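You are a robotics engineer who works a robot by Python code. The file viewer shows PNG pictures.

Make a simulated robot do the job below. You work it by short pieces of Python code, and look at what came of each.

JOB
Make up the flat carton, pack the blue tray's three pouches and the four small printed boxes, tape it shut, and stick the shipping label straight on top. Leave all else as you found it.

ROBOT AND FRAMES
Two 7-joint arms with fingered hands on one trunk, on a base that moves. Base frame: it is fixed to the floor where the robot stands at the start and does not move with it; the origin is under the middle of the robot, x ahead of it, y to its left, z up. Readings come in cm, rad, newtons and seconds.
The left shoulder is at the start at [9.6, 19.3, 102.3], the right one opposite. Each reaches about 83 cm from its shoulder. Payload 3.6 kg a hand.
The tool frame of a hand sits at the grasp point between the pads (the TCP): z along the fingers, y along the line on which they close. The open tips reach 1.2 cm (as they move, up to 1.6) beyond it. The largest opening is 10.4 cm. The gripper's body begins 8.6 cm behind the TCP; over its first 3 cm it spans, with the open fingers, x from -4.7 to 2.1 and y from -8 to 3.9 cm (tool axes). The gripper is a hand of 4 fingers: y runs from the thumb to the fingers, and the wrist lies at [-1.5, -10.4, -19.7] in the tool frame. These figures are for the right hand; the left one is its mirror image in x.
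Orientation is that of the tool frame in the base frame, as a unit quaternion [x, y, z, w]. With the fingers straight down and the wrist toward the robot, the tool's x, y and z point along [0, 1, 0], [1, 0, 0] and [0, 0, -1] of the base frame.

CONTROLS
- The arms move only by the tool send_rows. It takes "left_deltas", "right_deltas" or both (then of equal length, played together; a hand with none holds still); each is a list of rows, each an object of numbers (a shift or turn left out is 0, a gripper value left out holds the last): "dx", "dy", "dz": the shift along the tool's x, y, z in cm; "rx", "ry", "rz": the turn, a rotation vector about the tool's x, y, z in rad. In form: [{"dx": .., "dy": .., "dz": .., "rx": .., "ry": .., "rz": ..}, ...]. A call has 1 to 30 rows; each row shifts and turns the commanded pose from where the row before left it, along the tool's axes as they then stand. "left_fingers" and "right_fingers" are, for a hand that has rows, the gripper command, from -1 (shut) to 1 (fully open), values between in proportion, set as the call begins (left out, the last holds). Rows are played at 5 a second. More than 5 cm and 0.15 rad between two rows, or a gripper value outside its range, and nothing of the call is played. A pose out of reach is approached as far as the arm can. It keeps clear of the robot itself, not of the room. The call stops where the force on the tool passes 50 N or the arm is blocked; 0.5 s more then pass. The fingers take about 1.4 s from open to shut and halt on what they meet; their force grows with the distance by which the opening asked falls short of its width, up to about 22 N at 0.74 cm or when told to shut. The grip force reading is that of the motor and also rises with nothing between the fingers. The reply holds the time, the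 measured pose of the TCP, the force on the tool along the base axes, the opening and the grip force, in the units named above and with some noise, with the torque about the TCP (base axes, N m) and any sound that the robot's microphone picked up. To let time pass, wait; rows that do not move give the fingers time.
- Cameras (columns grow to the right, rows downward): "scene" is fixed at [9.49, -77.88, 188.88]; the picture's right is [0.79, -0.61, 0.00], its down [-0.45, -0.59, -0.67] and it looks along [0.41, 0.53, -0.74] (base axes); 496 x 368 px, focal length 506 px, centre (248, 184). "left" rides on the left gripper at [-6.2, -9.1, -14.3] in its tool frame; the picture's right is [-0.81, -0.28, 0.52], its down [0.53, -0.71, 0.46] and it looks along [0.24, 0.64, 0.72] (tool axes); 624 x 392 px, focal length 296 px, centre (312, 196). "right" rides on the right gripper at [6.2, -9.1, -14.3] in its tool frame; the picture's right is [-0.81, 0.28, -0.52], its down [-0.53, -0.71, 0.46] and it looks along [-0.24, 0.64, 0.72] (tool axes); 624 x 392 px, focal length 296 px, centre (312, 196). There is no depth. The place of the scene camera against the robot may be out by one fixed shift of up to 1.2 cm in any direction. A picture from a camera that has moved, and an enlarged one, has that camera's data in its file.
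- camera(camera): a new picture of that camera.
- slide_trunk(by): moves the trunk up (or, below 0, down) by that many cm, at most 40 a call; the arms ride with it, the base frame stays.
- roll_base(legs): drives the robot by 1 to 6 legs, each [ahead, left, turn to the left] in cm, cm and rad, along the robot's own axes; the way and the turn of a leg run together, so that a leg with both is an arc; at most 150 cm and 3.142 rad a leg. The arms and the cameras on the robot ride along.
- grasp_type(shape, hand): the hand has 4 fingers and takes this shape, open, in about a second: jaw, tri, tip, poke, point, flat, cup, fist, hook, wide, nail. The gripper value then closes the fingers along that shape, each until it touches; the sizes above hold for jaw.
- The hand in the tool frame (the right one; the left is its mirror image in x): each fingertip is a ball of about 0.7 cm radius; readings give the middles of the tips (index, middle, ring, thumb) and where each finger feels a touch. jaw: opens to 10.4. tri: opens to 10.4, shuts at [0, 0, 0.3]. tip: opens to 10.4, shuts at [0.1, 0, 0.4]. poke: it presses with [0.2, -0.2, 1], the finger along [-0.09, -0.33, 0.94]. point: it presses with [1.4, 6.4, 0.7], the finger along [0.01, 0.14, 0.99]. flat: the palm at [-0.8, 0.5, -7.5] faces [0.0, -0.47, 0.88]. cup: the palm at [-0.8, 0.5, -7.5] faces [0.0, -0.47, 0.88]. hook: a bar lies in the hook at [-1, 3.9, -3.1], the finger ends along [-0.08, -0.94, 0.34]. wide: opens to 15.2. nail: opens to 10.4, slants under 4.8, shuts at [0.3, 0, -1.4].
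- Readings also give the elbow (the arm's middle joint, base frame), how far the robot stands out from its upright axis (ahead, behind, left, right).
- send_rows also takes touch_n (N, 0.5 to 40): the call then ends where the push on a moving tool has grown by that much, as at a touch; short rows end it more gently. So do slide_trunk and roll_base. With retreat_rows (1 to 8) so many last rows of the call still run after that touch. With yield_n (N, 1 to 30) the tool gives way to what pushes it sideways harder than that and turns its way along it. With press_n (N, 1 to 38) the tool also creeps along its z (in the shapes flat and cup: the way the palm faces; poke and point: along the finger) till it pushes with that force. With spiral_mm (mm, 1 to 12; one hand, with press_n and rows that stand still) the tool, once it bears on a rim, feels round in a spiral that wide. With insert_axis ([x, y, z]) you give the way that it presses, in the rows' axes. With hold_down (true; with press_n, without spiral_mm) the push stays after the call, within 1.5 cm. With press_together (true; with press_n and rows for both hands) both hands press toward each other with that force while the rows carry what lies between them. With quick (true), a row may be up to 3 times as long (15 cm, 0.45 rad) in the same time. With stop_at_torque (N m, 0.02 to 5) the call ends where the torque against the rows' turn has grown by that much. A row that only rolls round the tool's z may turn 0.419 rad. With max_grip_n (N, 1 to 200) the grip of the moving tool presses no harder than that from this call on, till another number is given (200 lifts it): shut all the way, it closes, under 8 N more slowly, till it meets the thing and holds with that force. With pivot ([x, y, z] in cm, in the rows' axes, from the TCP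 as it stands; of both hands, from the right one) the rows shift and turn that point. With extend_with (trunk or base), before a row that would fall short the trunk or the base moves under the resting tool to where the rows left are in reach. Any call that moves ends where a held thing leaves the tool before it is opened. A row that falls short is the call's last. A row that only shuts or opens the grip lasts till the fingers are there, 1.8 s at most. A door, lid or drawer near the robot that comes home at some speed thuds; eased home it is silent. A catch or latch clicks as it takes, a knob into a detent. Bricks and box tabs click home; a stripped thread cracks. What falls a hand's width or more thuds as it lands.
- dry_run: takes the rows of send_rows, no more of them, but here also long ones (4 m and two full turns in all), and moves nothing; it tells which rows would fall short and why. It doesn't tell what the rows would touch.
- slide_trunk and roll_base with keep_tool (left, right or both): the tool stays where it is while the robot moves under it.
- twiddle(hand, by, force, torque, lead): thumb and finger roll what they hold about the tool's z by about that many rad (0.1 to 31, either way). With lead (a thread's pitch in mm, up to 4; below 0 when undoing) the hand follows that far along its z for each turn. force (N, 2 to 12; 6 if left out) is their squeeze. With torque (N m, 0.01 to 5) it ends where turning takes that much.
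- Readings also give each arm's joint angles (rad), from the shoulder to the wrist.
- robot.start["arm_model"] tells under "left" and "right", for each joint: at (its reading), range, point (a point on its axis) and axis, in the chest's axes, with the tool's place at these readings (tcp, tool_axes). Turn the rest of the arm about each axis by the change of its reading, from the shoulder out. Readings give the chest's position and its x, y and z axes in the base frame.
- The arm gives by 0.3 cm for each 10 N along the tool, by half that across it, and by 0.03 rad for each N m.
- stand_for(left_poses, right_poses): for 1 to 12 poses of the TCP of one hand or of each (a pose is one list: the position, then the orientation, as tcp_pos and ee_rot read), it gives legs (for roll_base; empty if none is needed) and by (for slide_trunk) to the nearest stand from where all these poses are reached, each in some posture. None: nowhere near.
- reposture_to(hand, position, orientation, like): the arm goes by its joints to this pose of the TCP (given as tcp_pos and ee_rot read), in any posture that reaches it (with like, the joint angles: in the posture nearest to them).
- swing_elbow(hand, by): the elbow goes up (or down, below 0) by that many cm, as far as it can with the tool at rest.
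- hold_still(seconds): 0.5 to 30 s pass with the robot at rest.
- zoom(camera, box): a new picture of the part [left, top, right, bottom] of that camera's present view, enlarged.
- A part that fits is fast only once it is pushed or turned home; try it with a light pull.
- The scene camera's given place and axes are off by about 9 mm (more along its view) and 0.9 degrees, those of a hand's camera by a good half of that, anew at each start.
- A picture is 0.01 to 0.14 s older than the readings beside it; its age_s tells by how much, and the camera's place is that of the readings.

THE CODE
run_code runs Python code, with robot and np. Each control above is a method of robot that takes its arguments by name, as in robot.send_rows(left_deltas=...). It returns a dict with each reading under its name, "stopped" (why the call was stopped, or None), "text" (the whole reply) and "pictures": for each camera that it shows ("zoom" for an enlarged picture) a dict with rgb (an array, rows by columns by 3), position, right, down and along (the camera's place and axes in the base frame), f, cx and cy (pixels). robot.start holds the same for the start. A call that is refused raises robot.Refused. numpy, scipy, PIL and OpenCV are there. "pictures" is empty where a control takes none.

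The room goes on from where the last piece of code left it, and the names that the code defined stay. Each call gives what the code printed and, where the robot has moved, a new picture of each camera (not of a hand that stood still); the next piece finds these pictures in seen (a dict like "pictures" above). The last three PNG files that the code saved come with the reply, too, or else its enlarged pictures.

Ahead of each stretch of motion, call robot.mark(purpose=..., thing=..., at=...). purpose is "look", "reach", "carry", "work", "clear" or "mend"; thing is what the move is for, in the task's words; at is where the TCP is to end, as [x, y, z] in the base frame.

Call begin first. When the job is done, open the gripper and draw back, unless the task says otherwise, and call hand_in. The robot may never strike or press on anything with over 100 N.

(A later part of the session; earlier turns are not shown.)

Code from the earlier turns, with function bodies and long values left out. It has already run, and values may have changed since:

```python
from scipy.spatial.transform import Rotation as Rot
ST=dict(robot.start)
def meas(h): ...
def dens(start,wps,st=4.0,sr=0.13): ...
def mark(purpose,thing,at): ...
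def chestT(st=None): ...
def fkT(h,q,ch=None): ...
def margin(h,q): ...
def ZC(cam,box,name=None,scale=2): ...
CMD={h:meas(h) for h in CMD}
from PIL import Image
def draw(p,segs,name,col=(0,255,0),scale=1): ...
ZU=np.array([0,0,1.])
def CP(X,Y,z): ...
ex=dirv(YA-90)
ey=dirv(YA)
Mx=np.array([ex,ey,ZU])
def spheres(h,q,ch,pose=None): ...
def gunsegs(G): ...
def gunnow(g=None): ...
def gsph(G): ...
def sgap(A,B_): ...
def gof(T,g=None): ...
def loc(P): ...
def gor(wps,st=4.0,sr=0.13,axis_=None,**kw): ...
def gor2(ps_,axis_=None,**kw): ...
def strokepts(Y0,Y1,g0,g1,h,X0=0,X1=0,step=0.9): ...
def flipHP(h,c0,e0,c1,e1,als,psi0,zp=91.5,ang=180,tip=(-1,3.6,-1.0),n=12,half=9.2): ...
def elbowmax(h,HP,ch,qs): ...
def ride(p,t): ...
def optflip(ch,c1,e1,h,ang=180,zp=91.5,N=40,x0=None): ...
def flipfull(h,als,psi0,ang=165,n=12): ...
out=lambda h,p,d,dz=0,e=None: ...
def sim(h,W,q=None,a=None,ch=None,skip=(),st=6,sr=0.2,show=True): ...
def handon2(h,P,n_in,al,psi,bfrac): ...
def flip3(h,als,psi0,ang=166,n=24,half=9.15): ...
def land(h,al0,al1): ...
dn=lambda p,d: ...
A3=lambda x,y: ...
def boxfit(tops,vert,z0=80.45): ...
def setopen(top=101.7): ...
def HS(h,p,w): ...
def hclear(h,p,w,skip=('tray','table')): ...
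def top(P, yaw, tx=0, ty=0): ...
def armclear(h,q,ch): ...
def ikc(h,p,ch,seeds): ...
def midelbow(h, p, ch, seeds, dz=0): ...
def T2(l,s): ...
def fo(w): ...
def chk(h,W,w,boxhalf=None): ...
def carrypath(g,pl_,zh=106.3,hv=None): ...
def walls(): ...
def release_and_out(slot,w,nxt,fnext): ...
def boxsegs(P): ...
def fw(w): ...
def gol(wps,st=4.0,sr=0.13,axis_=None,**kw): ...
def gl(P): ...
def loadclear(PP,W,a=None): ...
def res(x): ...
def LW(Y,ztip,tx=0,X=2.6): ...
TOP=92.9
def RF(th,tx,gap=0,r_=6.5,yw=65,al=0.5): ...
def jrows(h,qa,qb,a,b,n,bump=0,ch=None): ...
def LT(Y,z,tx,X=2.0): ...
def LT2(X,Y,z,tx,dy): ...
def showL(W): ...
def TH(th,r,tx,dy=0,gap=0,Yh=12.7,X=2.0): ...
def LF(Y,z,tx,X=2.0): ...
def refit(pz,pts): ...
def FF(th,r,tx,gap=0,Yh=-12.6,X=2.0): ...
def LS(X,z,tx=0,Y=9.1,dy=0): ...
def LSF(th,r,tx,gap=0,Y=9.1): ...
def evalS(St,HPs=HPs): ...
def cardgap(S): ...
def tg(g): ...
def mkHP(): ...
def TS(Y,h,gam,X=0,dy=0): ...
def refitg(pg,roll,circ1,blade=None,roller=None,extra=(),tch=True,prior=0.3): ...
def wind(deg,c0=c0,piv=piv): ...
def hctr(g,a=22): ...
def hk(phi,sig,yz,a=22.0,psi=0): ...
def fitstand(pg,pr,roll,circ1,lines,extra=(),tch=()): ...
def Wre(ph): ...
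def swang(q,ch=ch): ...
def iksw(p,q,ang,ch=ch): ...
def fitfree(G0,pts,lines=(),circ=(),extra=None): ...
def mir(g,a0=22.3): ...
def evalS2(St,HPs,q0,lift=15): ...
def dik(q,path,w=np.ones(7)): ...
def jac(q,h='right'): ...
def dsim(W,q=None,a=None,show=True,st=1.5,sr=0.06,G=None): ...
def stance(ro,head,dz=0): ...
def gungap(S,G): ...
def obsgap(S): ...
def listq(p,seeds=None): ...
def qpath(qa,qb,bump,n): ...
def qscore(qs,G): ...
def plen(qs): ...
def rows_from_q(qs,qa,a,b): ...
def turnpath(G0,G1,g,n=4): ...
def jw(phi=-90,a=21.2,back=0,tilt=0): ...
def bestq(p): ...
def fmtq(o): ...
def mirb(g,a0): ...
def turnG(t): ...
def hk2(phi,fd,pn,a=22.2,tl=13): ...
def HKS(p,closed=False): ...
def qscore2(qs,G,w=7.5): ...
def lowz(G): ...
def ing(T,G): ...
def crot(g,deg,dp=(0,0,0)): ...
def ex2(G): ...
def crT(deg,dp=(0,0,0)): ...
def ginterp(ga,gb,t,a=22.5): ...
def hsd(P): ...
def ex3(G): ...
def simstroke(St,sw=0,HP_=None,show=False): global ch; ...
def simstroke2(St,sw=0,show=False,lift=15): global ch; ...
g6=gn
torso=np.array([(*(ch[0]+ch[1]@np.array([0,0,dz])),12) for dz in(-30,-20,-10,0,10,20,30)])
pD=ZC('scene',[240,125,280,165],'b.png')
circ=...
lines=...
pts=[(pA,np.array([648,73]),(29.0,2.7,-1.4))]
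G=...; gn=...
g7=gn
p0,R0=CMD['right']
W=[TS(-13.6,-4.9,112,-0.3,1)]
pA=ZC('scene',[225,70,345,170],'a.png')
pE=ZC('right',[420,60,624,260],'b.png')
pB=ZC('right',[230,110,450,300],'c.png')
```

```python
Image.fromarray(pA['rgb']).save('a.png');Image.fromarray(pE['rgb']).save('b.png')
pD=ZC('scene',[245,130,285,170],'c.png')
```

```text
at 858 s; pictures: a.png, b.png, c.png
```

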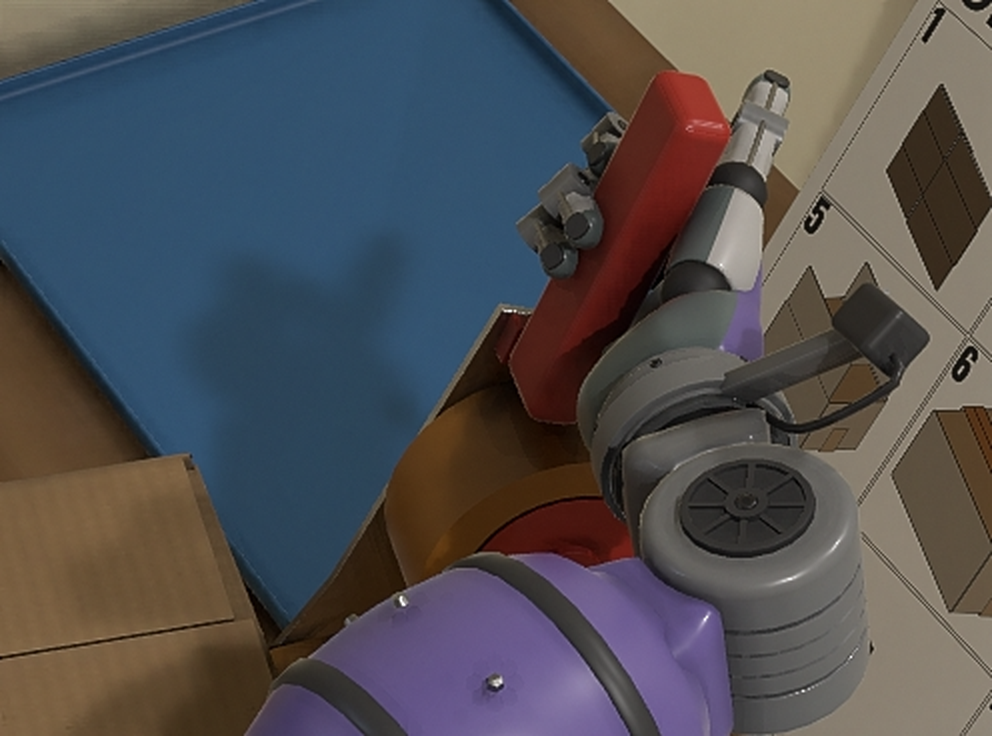

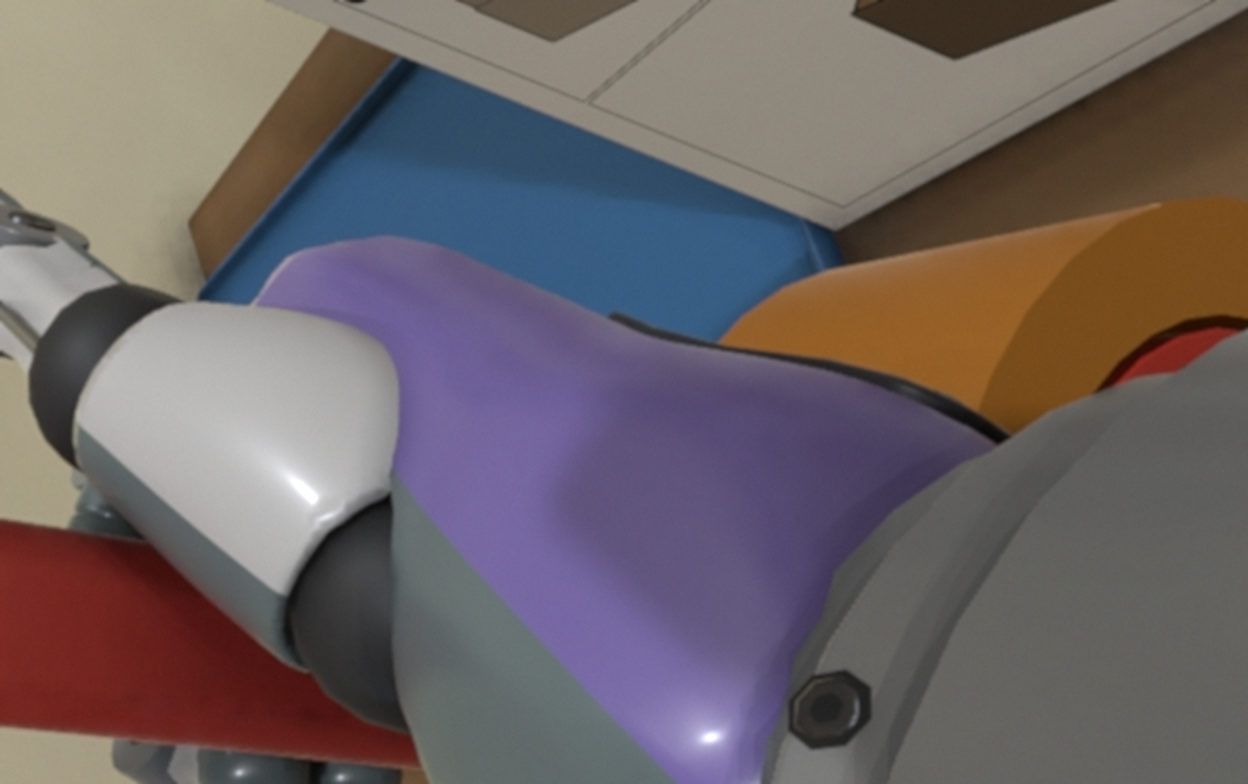

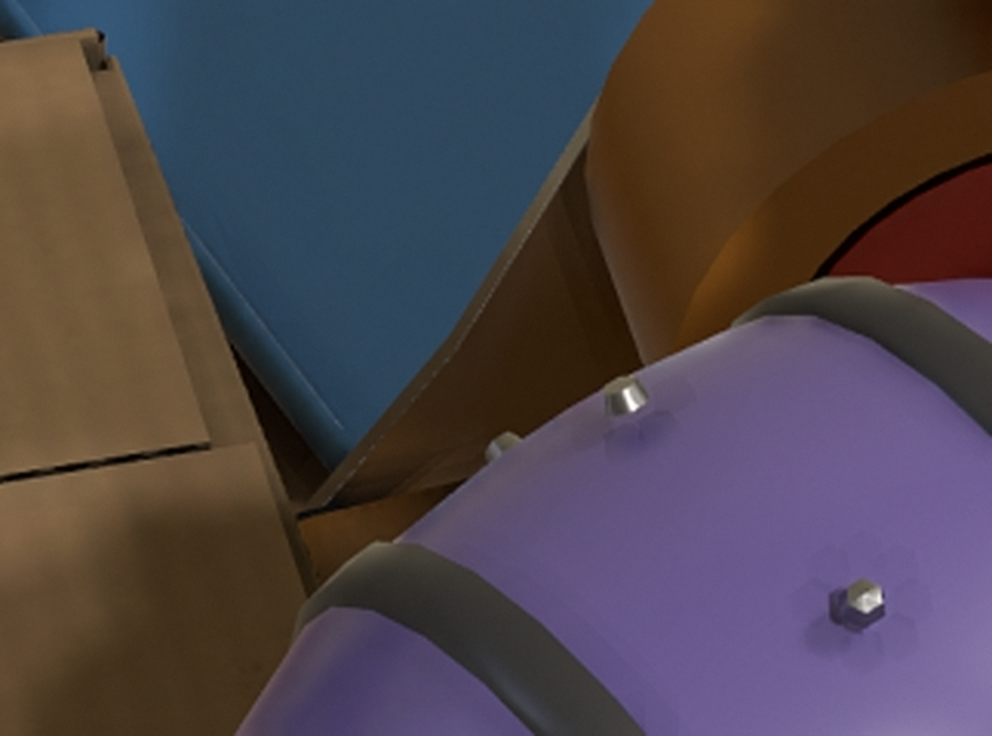

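```python
circ=[(pA,[(432,555),(450,520),(500,487),(560,467),(590,463)],(10.5,5.95,-2.55,5.4)),(pA,[(387,495),(400,455),(440,412),(490,387)],(10.5,5.95,2.55,5.4)),
(pE,[(980,408),(1005,355),(1050,290),(1100,240),(1160,204),(1210,197),(1245,201)],(10.5,5.95,-2.55,5.4)),(pE,[(722,340),(770,293),(830,269)],(10.5,5.95,2.55,5.4)),
(pD,[(305,514),(330,508)],(0,0,2.55,1.2))]
lines=[(pA,[(520,342),(657,78)],((17,2.65,1.45),(29,2.65,1.45))),(pA,[(665,262),(726,148)],((17,4.55,-1.45),(29,4.55,-1.45))),
(pB,[(330,540),(925,603)],((17,2.55,-1.25),(29,2.55,-1.25))),(pB,[(365,322),(630,364)],((17,4.6,-1.25),(29,4.6,-1.25))),(pB,[(327,375),(318,490)],((29.05,2.55,-1.45),(29.05,4.65,-1.45)))]
pts=[(pA,np.array([688,126]),(29.0,2.7,-1.4))]
TC=[x for x in ST['right_touch'] if x]
def rep_fit(G,ref):
    gn=ing(meas('right'),G);print('roller',loc(G[0])-[0,0,TOP],'c axis',Mx@G[1][:,2],'gam %.1f'%np.degrees(np.arctan2(G[1][2,0],G[1][:,0]@ey)),'g',gn[0],hctr(gn),'vs ref',np.degrees(Rot.from_matrix(gn[1]@ref[1].T).as_rotvec()).round(1),np.round(ex3(G),2));return gn
for ex_ in (None,ex3):
    G=fitfree(gunnow(),pts,lines,circ,ex_);gn=rep_fit(G,g7)
draw(pD,gunsegs(G)+[(CP(-9,-13,TOP),CP(9,-13,TOP)),(CP(0,-13,TOP),CP(0,0,TOP))],'c.png')
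```

```text
res [-0.17  0.06  0.11 -0.12  0.08  0.01  0.01  0.12 -0.01  0.03  0.03 -0.03  0.03  0.22  0.07  0.06  0.1   0.18  0.14  0.16  0.28  0.13  0.1   0.04  0.02  0.02  0.05  0.1   0.12  0.04  0.08  0.04  0.03]
roller [ -0.27 -14.21  -5.24] c axis [1.   0.01 0.02] gam 109.4 g [24.93  1.34  5.32] [-1.77 -0.11 -6.23] vs ref [ 0.2 -1.4  0.6] [0.15 0.15 0.26 0.19]
res [-0.19  0.05  0.11 -0.12  0.07 -0.01  0.04  0.15  0.    0.05  0.05 -0.01  0.05  0.2   0.05  0.08  0.1   0.17  0.13  0.16  0.28  0.13  0.1   0.04  0.03  0.01  0.06  0.11  0.13  0.01  0.06  0.03  0.02
  0.09  0.18  0.2   0.22]
roller [ -0.21 -14.23  -5.28] c axis [1.   0.01 0.02] gam 109.4 g [24.97  1.29  5.25] [-1.79 -0.05 -6.21] vs ref [ 0.5 -1.4  0.6] [0.09 0.18 0.2  0.22]
at 858 s; pictures: c.png
```

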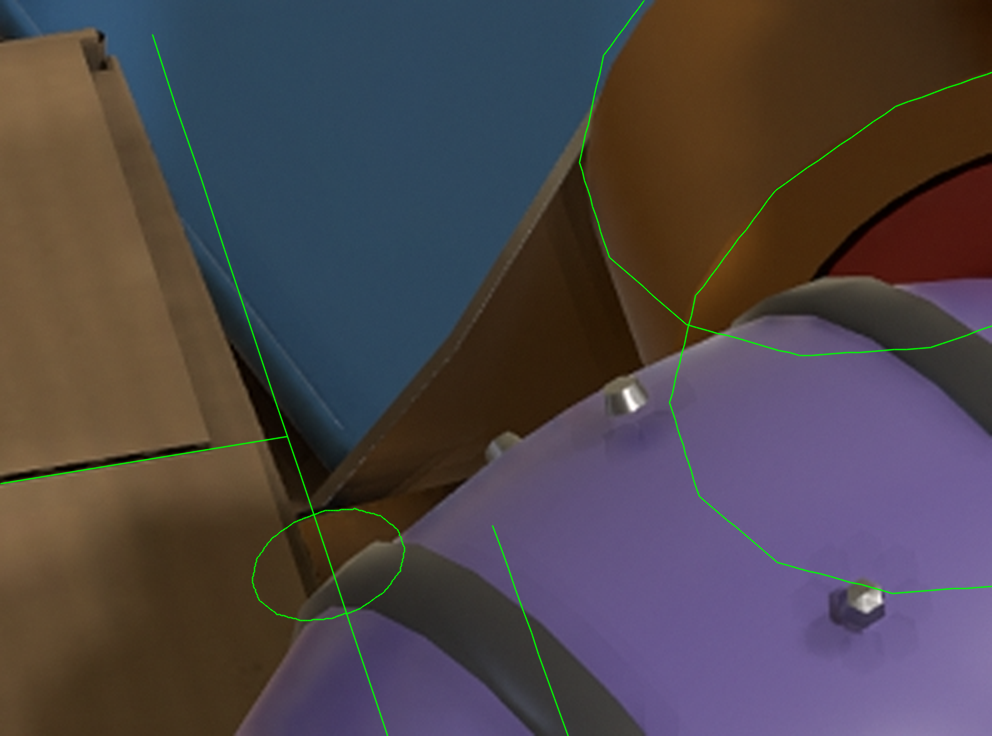

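```python
g8=gn;g_act=g8
p0,R0=CMD['right']
ps_=[(p0+ZU*z+ex*0.04*z,R0) for z in np.arange(0.45,4.55,0.45)]
r=gor2(ps_,axis_=ey,press_n=4.6)
print(ST['right_joint angles'],ST['right_finger_gap'],meas('left')[0])
pA=ZC('scene',[150,95,290,205],'a.png')
pD=ZC('scene',[235,120,285,170],'b.png');draw(pD,gunsegs(gunnow()),'b.png')
pB=ZC('right',[230,110,450,300],'c.png');draw(pB,gunsegs(gunnow()),'c.png')
```

```text
> heard: rip
roller [  0.37 -14.02  -0.81] gam 109.5 F [ 0.07 -3.94 -5.1 ] M [-0.98 -0.31  0.22] | left F [-1.1  1.4 15.3]
[1.693, -0.016, 0.574, 0.721, 0.871, -1.185, 1.054] 0.74 [49.73 17.1  94.2 ]
at 860 s; pictures: scene, right, a.png, b.png, c.png
```

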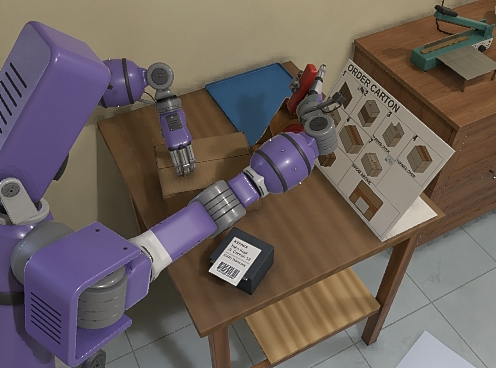

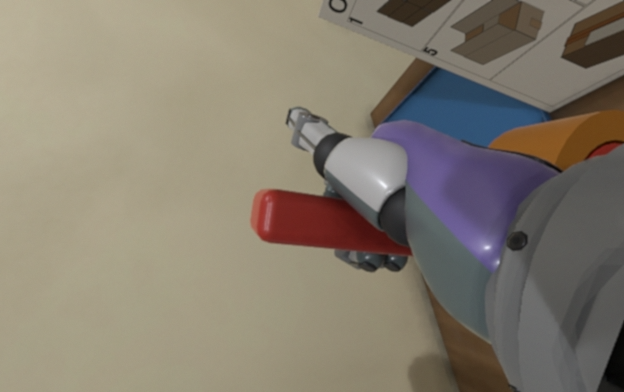

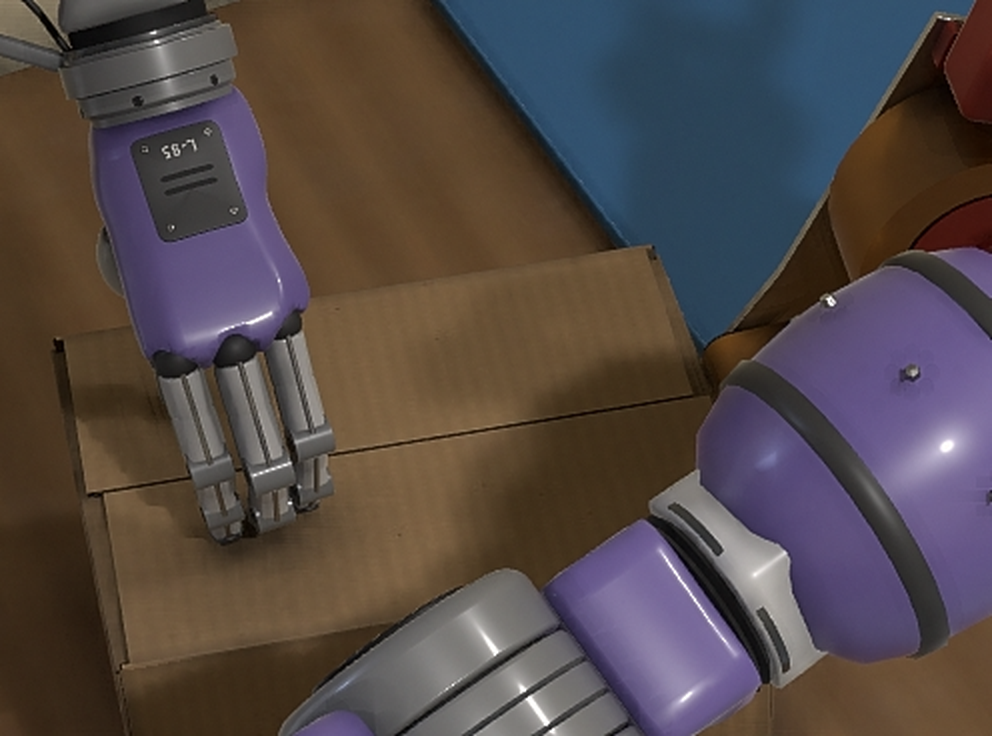

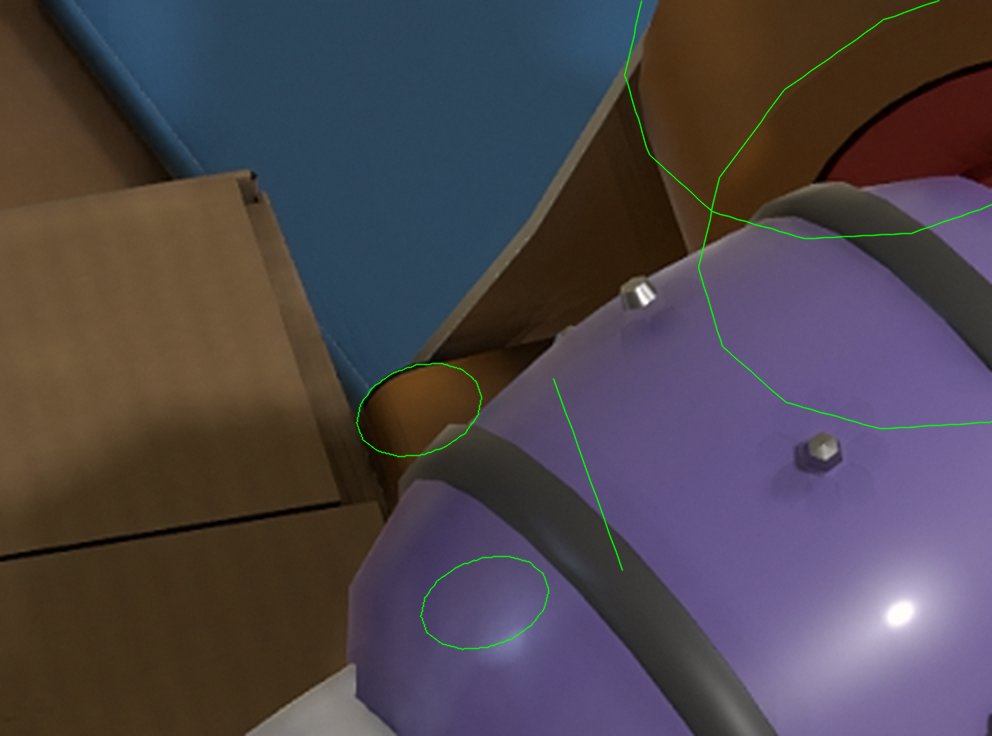

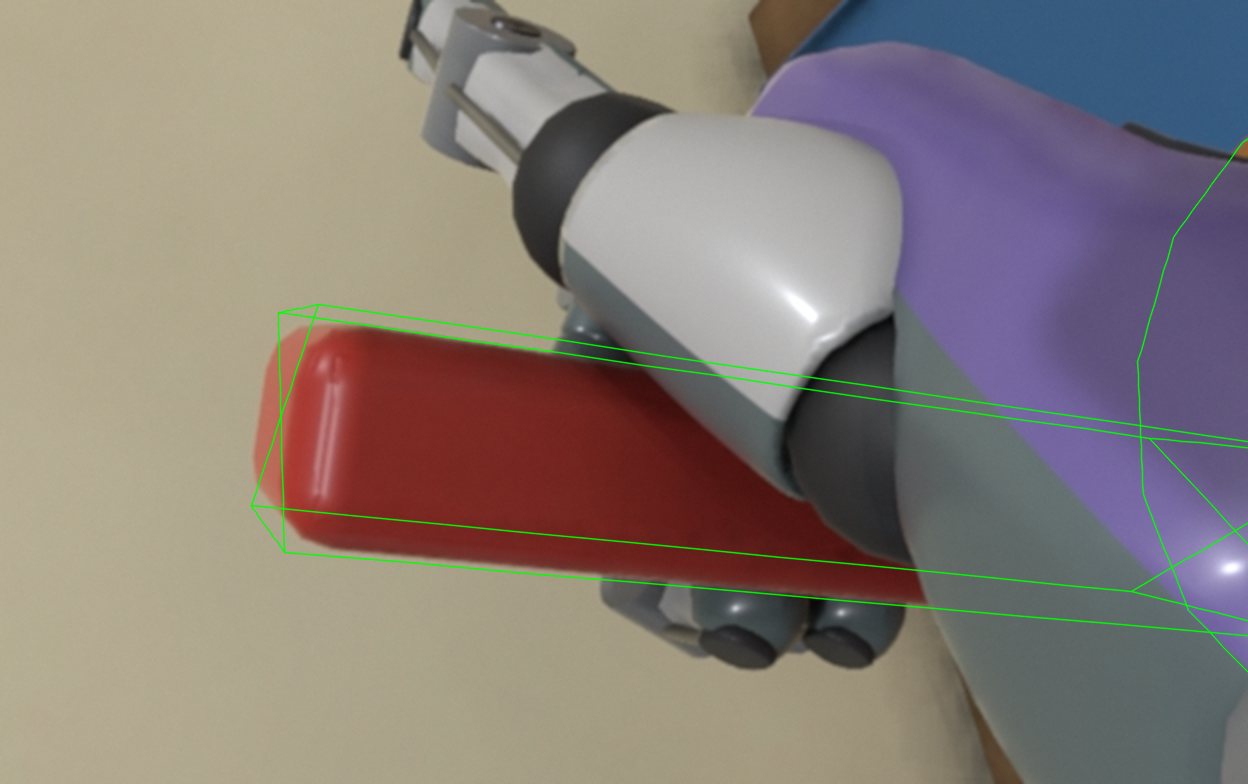

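```python
Gc=gof(CMD['right']);print(loc(Gc[0])-[0,0,TOP],np.degrees(np.arctan2(Gc[1][2,0],Gc[1][:,0]@ey)),Mx@Gc[1][:,2])
W=[TS(-13.3,-0.15,111.3,0.3,0.7),TS(-13.3,0.3,111,0.25,0.5),TS(-13.15,0.65,110.5,0.2,0.3),TS(-12.8,0.85,109.7,0.2,0),TS(-12.3,0.85,108.7,0.15,0),TS(-11.7,0.8,107.5,0.1,0),TS(-11.1,0.8,106,0.1,0)]
r=gor2(W+[W[-1]]*2)
print(ST['right_joint angles'],ST['right_finger_gap'],meas('left')[0])
pA=ZC('scene',[150,95,290,205],'a.png')
pD=ZC('scene',[225,115,285,175],'b.png');draw(pD,gunsegs(gunnow()),'b.png')
pB=ZC('right',[230,110,450,300],'c.png');draw(pB,gunsegs(gunnow()),'c.png')
```

```text
[  0.41 -13.23  -0.48] 111.40252441248107 [1.   0.   0.02]
  > right_mean force: [0.11, 0.33, -3.72]
  > heard: rip
roller [ -0.02 -10.97   0.91] gam 106.0 F [ 0.35 -0.28 -3.5 ] M [ 0.04 -0.17  0.02] | left F [ 0.3  1.7 14.9]
[1.553, -0.068, 0.382, 1.075, 0.883, -1.213, 1.262] 0.71 [49.68 17.26 94.15]
at 862 s; pictures: scene, right, a.png, b.png, c.png
```

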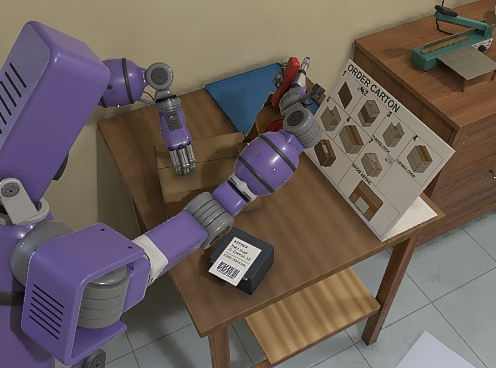

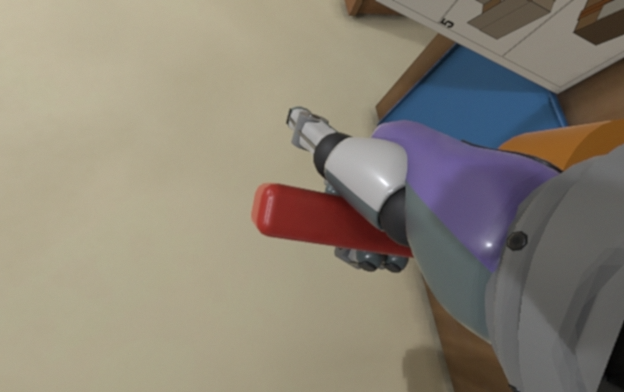

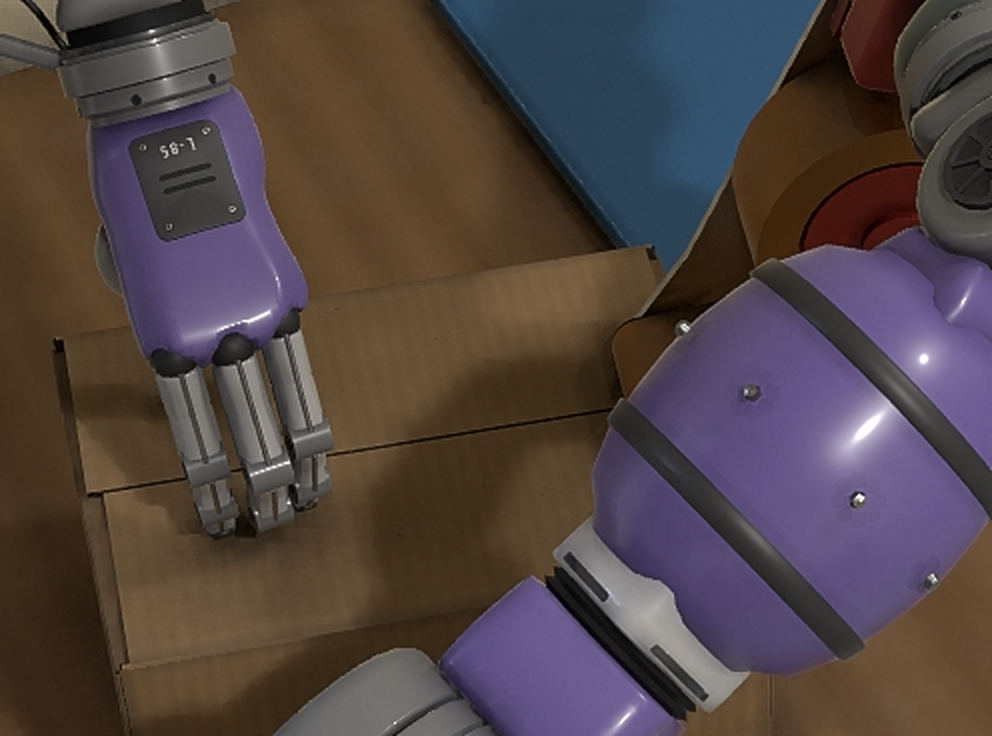

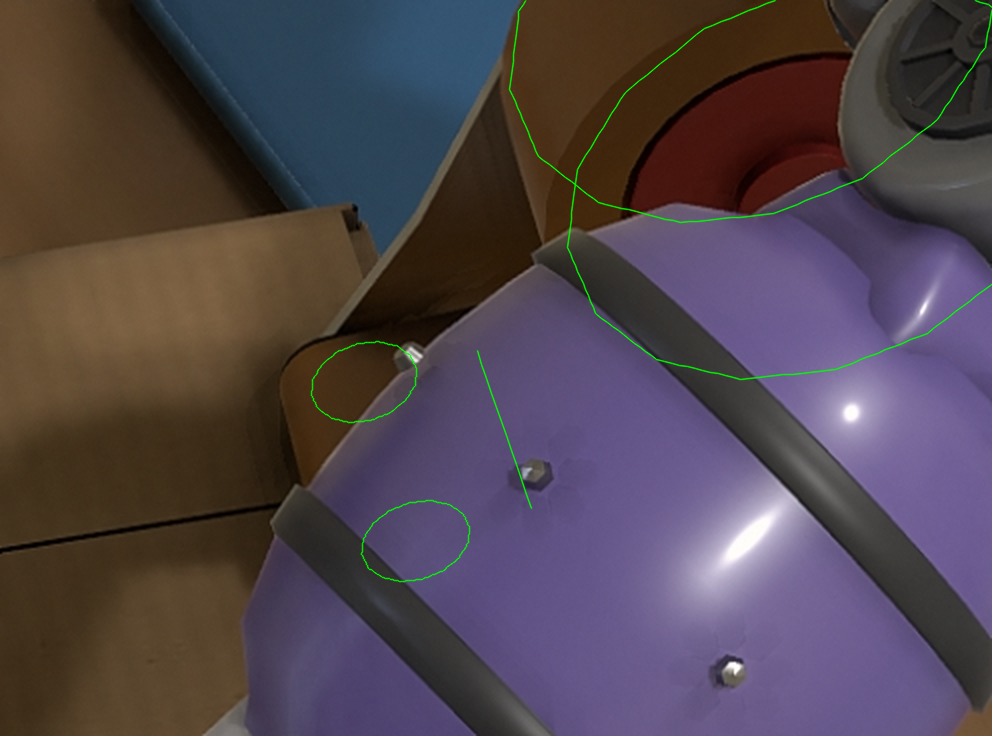

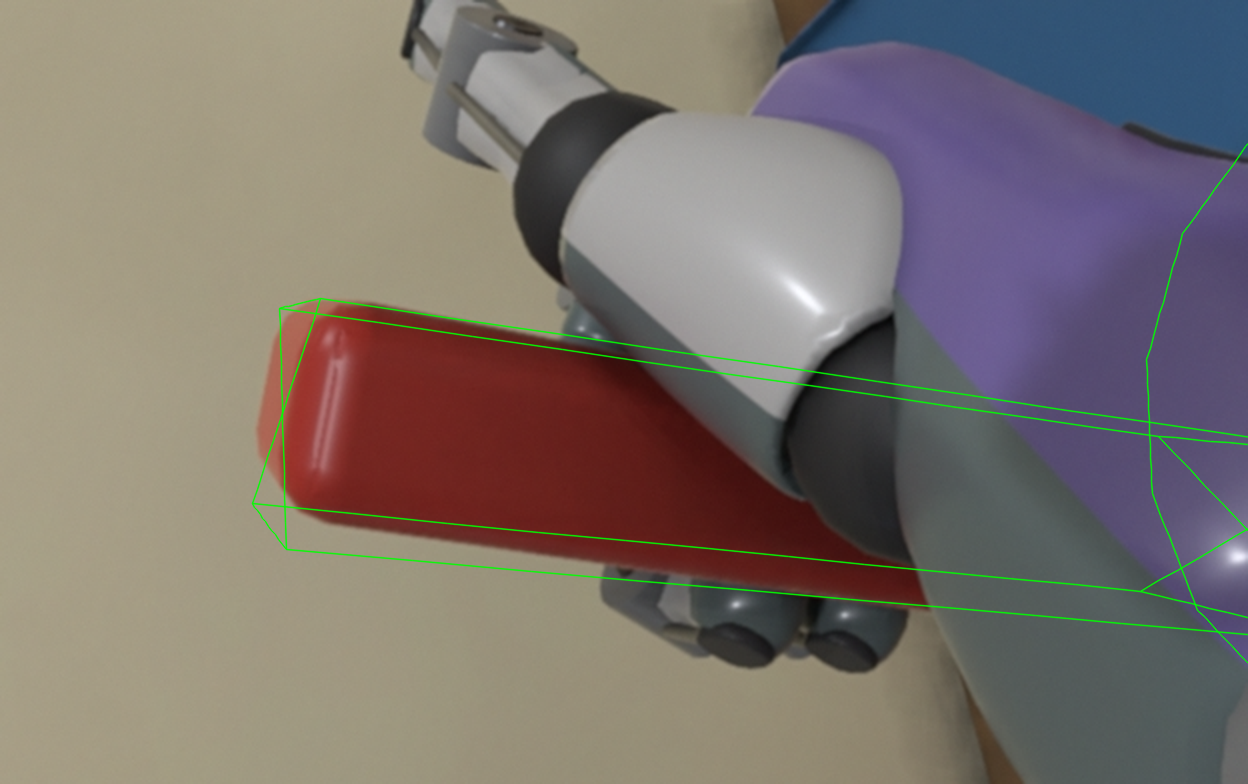

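```python
ch=chestT();q=np.array(ST['right_joint angles']);print(swang(q,ch))
HP=mkHP();ps_=dens(CMD['right'],HP[4:],1.5,0.06);a0=swang(q,ch);z0=fkT('right',q,ch)[2][3][2]
for an in np.arange(a0,-15,-8):
    q,_=iksw(CMD['right'],q,an,ch);qs=dik(q,ps_);Q=np.array(qs)
    print('%.0f dz %.1f'%(an,fkT('right',q,ch)[2][3][2]-z0),'m%.2f'%min(margin('right',x) for x in qs),'q2',Q[:,1].min().round(2),'q6',Q[:,5].max().round(2),min(armclear('right',x,ch) for x in qs),'torso',min(sgap(spheres('right',x,ch)[4:],torso) for x in qs[::2]))
# gap between gun/right hand and the left hand
L=np.r_[spheres('left',np.array(ST['left_joint angles']),ch),HS('left',meas('left'),6)]
for Y,g in[(-8,97),(-6,93),(-4,89),(-3,86.5),(-2,84),(-6,100),(-3,96),(0,92)]:
    T=TS(Y,1.2,g);print(Y,g,sgap(np.r_[HKS(T,True),gsph(gof(T))],L))
```

```text
20.90625971282099
21 dz -0.1 m0.00 q2 -0.4 q6 -0.73 (7.1, 'label') torso 1.4
13 dz -0.6 m0.07 q2 -0.34 q6 -0.75 (4.9, 'label') torso 2.4
5 dz -0.9 m0.15 q2 -0.25 q6 -0.8 (3.4, 'label') torso 3.6
-3 dz -0.9 m0.22 q2 -0.18 q6 -0.85 (2.9, 'label') torso 4.5
-11 dz -0.7 m0.27 q2 -0.13 q6 -0.89 (2.9, 'label') torso 4.8
-8 97 10.3
-6 93 8.3
-4 89 6.3
-3 86.5 5.4
-2 84 4.4
-6 100 8.3
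-3 96 5.4
0 92 2.4
at 862 s; pictures: none, as the robot has not moved
```

```python
p0,R0=CMD['right']
r=gor2([(p0-ZU*0.25,R0)]+[(p0-ZU*0.45,R0)]*3,axis_=-ZU,press_n=7)
hc=(loc(gof(CMD['right'])[0])-[0,0,TOP]);print(hc)
ps_=strokepts(hc[1],-4.0,106,89,hc[2],0.0,0.0,0.65)
r=gor2(ps_,axis_=-ZU,press_n=7)
print(ST['right_joint angles'],ST['right_finger_gap'],meas('left')[0])
pA=ZC('scene',[150,75,310,195],'a.png');draw(pA,gunsegs(gunnow()),'b.png')
pB=ZC('right',[230,110,450,300],'c.png');draw(pB,gunsegs(gunnow()),'c.png')
```

```text
> right_mean force: [0.51, 0.35, 1.52]
  > heard: rip
roller [  0.1  -10.91   0.21] gam 106.7 F [0.98 0.02 0.8 ] M [ 0.44 -0.12 -0.04] | left F [-0.9 -0.2 14.8]
[  0.15 -11.23   0.09]
  > heard: rip, snap
roller [-0.44 -3.69 -0.92] gam 89.9 F [ 0.95 -1.1   6.  ] M [0.51 0.36 0.09] | left F [ 0.7 -0.9 16.1]
[1.229, -0.253, 0.173, 1.703, 0.709, -1.271, 1.312] 0.37 [49.85 17.2  94.27]
at 867 s; pictures: scene, right, a.png, b.png, c.png
```

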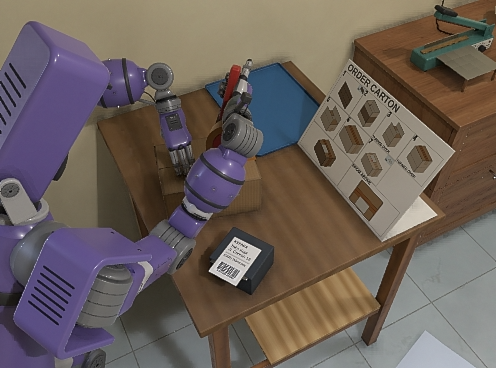

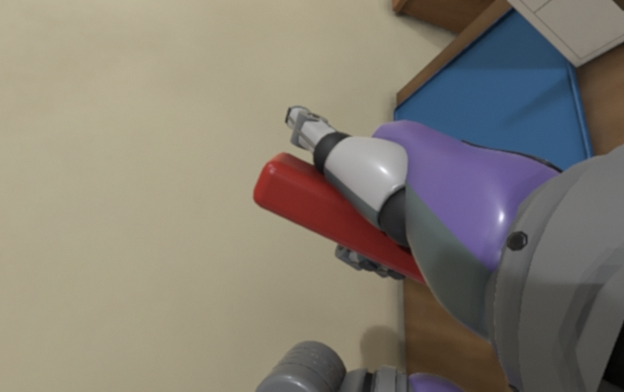

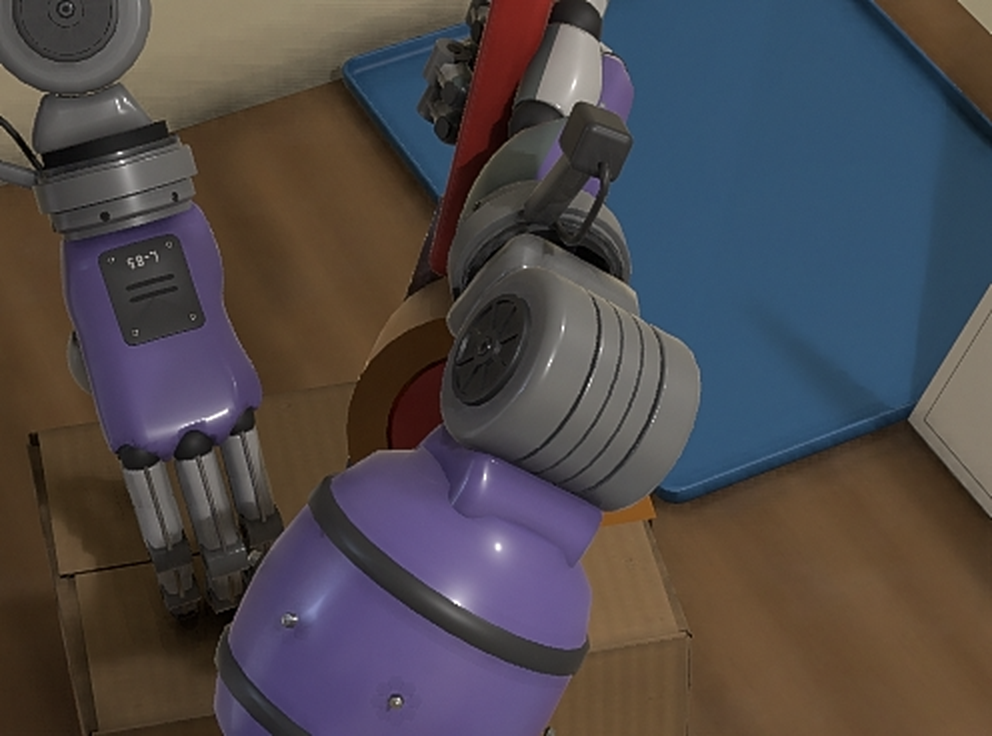

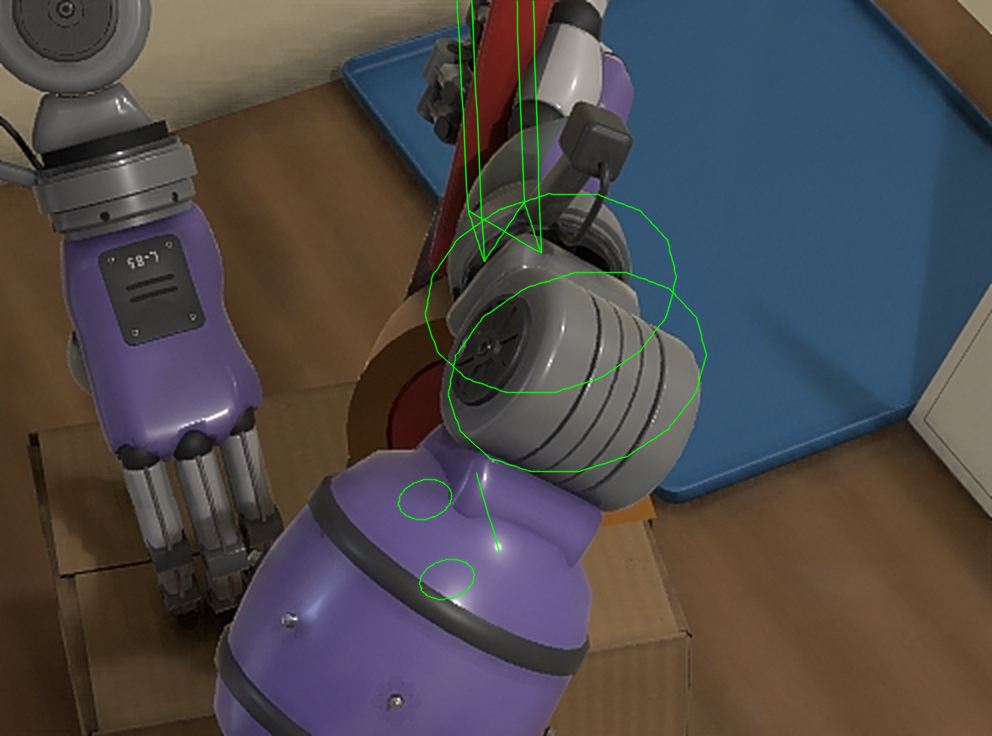

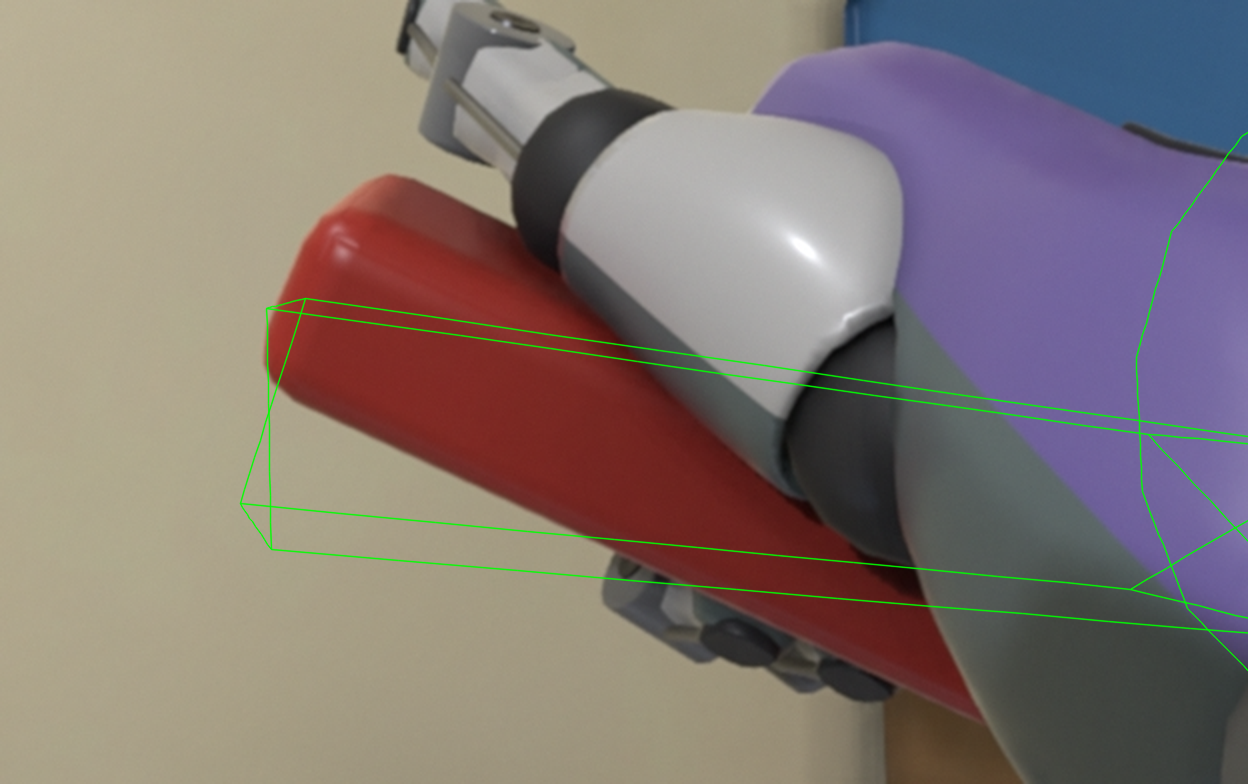

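```python
print(r['text'])
pL=ZC('left',[0,0,624,392],'a.png')
pA=ZC('scene',[165,50,285,200],'b.png')
pE=ZC('right',[230,60,624,392],'c.png')
```

```text
clock: 866.6
left_tcp_pos: [52.02, 8.65, 94.27]
left_ee_rot: [0.991, -0.136, 0.01, 0.001]
left_force: [1.1, 0.3, 16.1]
left_still pressing with: 16
left_moment: [0.1, -0.03, -0.11]
left_finger_gap: 5.91
left_grasp_force: 0.1
left_shape: wide
left_fingertips: [[-0.62, 3.78, 0.35], [1.1, 3.77, 0.29], [2.64, 3.71, 0.02], [-0.03, -3.73, 0.26]]
left_touch: [[-0.98, 3.83, 1.17], [0.73, 3.68, 1.06], [3.25, 4.53, -0.36], [-0.42, -4.33, 1.14]]
left_joint angles: [1.939, 0.475, -1.457, 1.234, 2.084, -1.464, -1.429]
left_elbow: [28.59, 28.41, 113.9]
right_tcp_pos: [65.4, 7.73, 116.87]
right_ee_rot: [-0.504, -0.379, -0.402, 0.664]
right_force: [1.4, 0.4, 6.0]
right_moment: [-0.11, 0.61, 0.09]
right_finger_gap: 0.37
right_grasp_force: 22.0
right_shape: hook
right_fingertips: [[0.67, 0.08, -4.11], [-1.09, -1.77, -5.18], [-2.6, -1.48, -5.4], [5.03, 4.81, -4.24]]
right_touch: [[0.78, -0.2, -4.29], [-0.9, -1.57, -5.46], [-2.51, -1.32, -5.64], [1.65, -1.82, -7.66]]
right_joint angles: [1.229, -0.253, 0.173, 1.703, 0.709, -1.271, 1.312]
right_elbow: [35.54, -14.31, 96.37]
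right joints allow a turn about the tool's z of: [1.92, -2.094]
trunk travel left (down, up): [-40.2, 13.4]
robot x, y, heading: [3.71, -11.78, 0.3]
stands out: [71.1, 26.0, 37.9, 26.0]
chest position: [8.53, -10.44, 117.85]
chest axes: [[0.8426, 0.2621, -0.4705], [-0.297, 0.9549, 0.0002], [0.4493, 0.1396, 0.8824]]
heard: rip, snap
stops so far: 1
at 867 s; pictures: a.png, b.png, c.png
```

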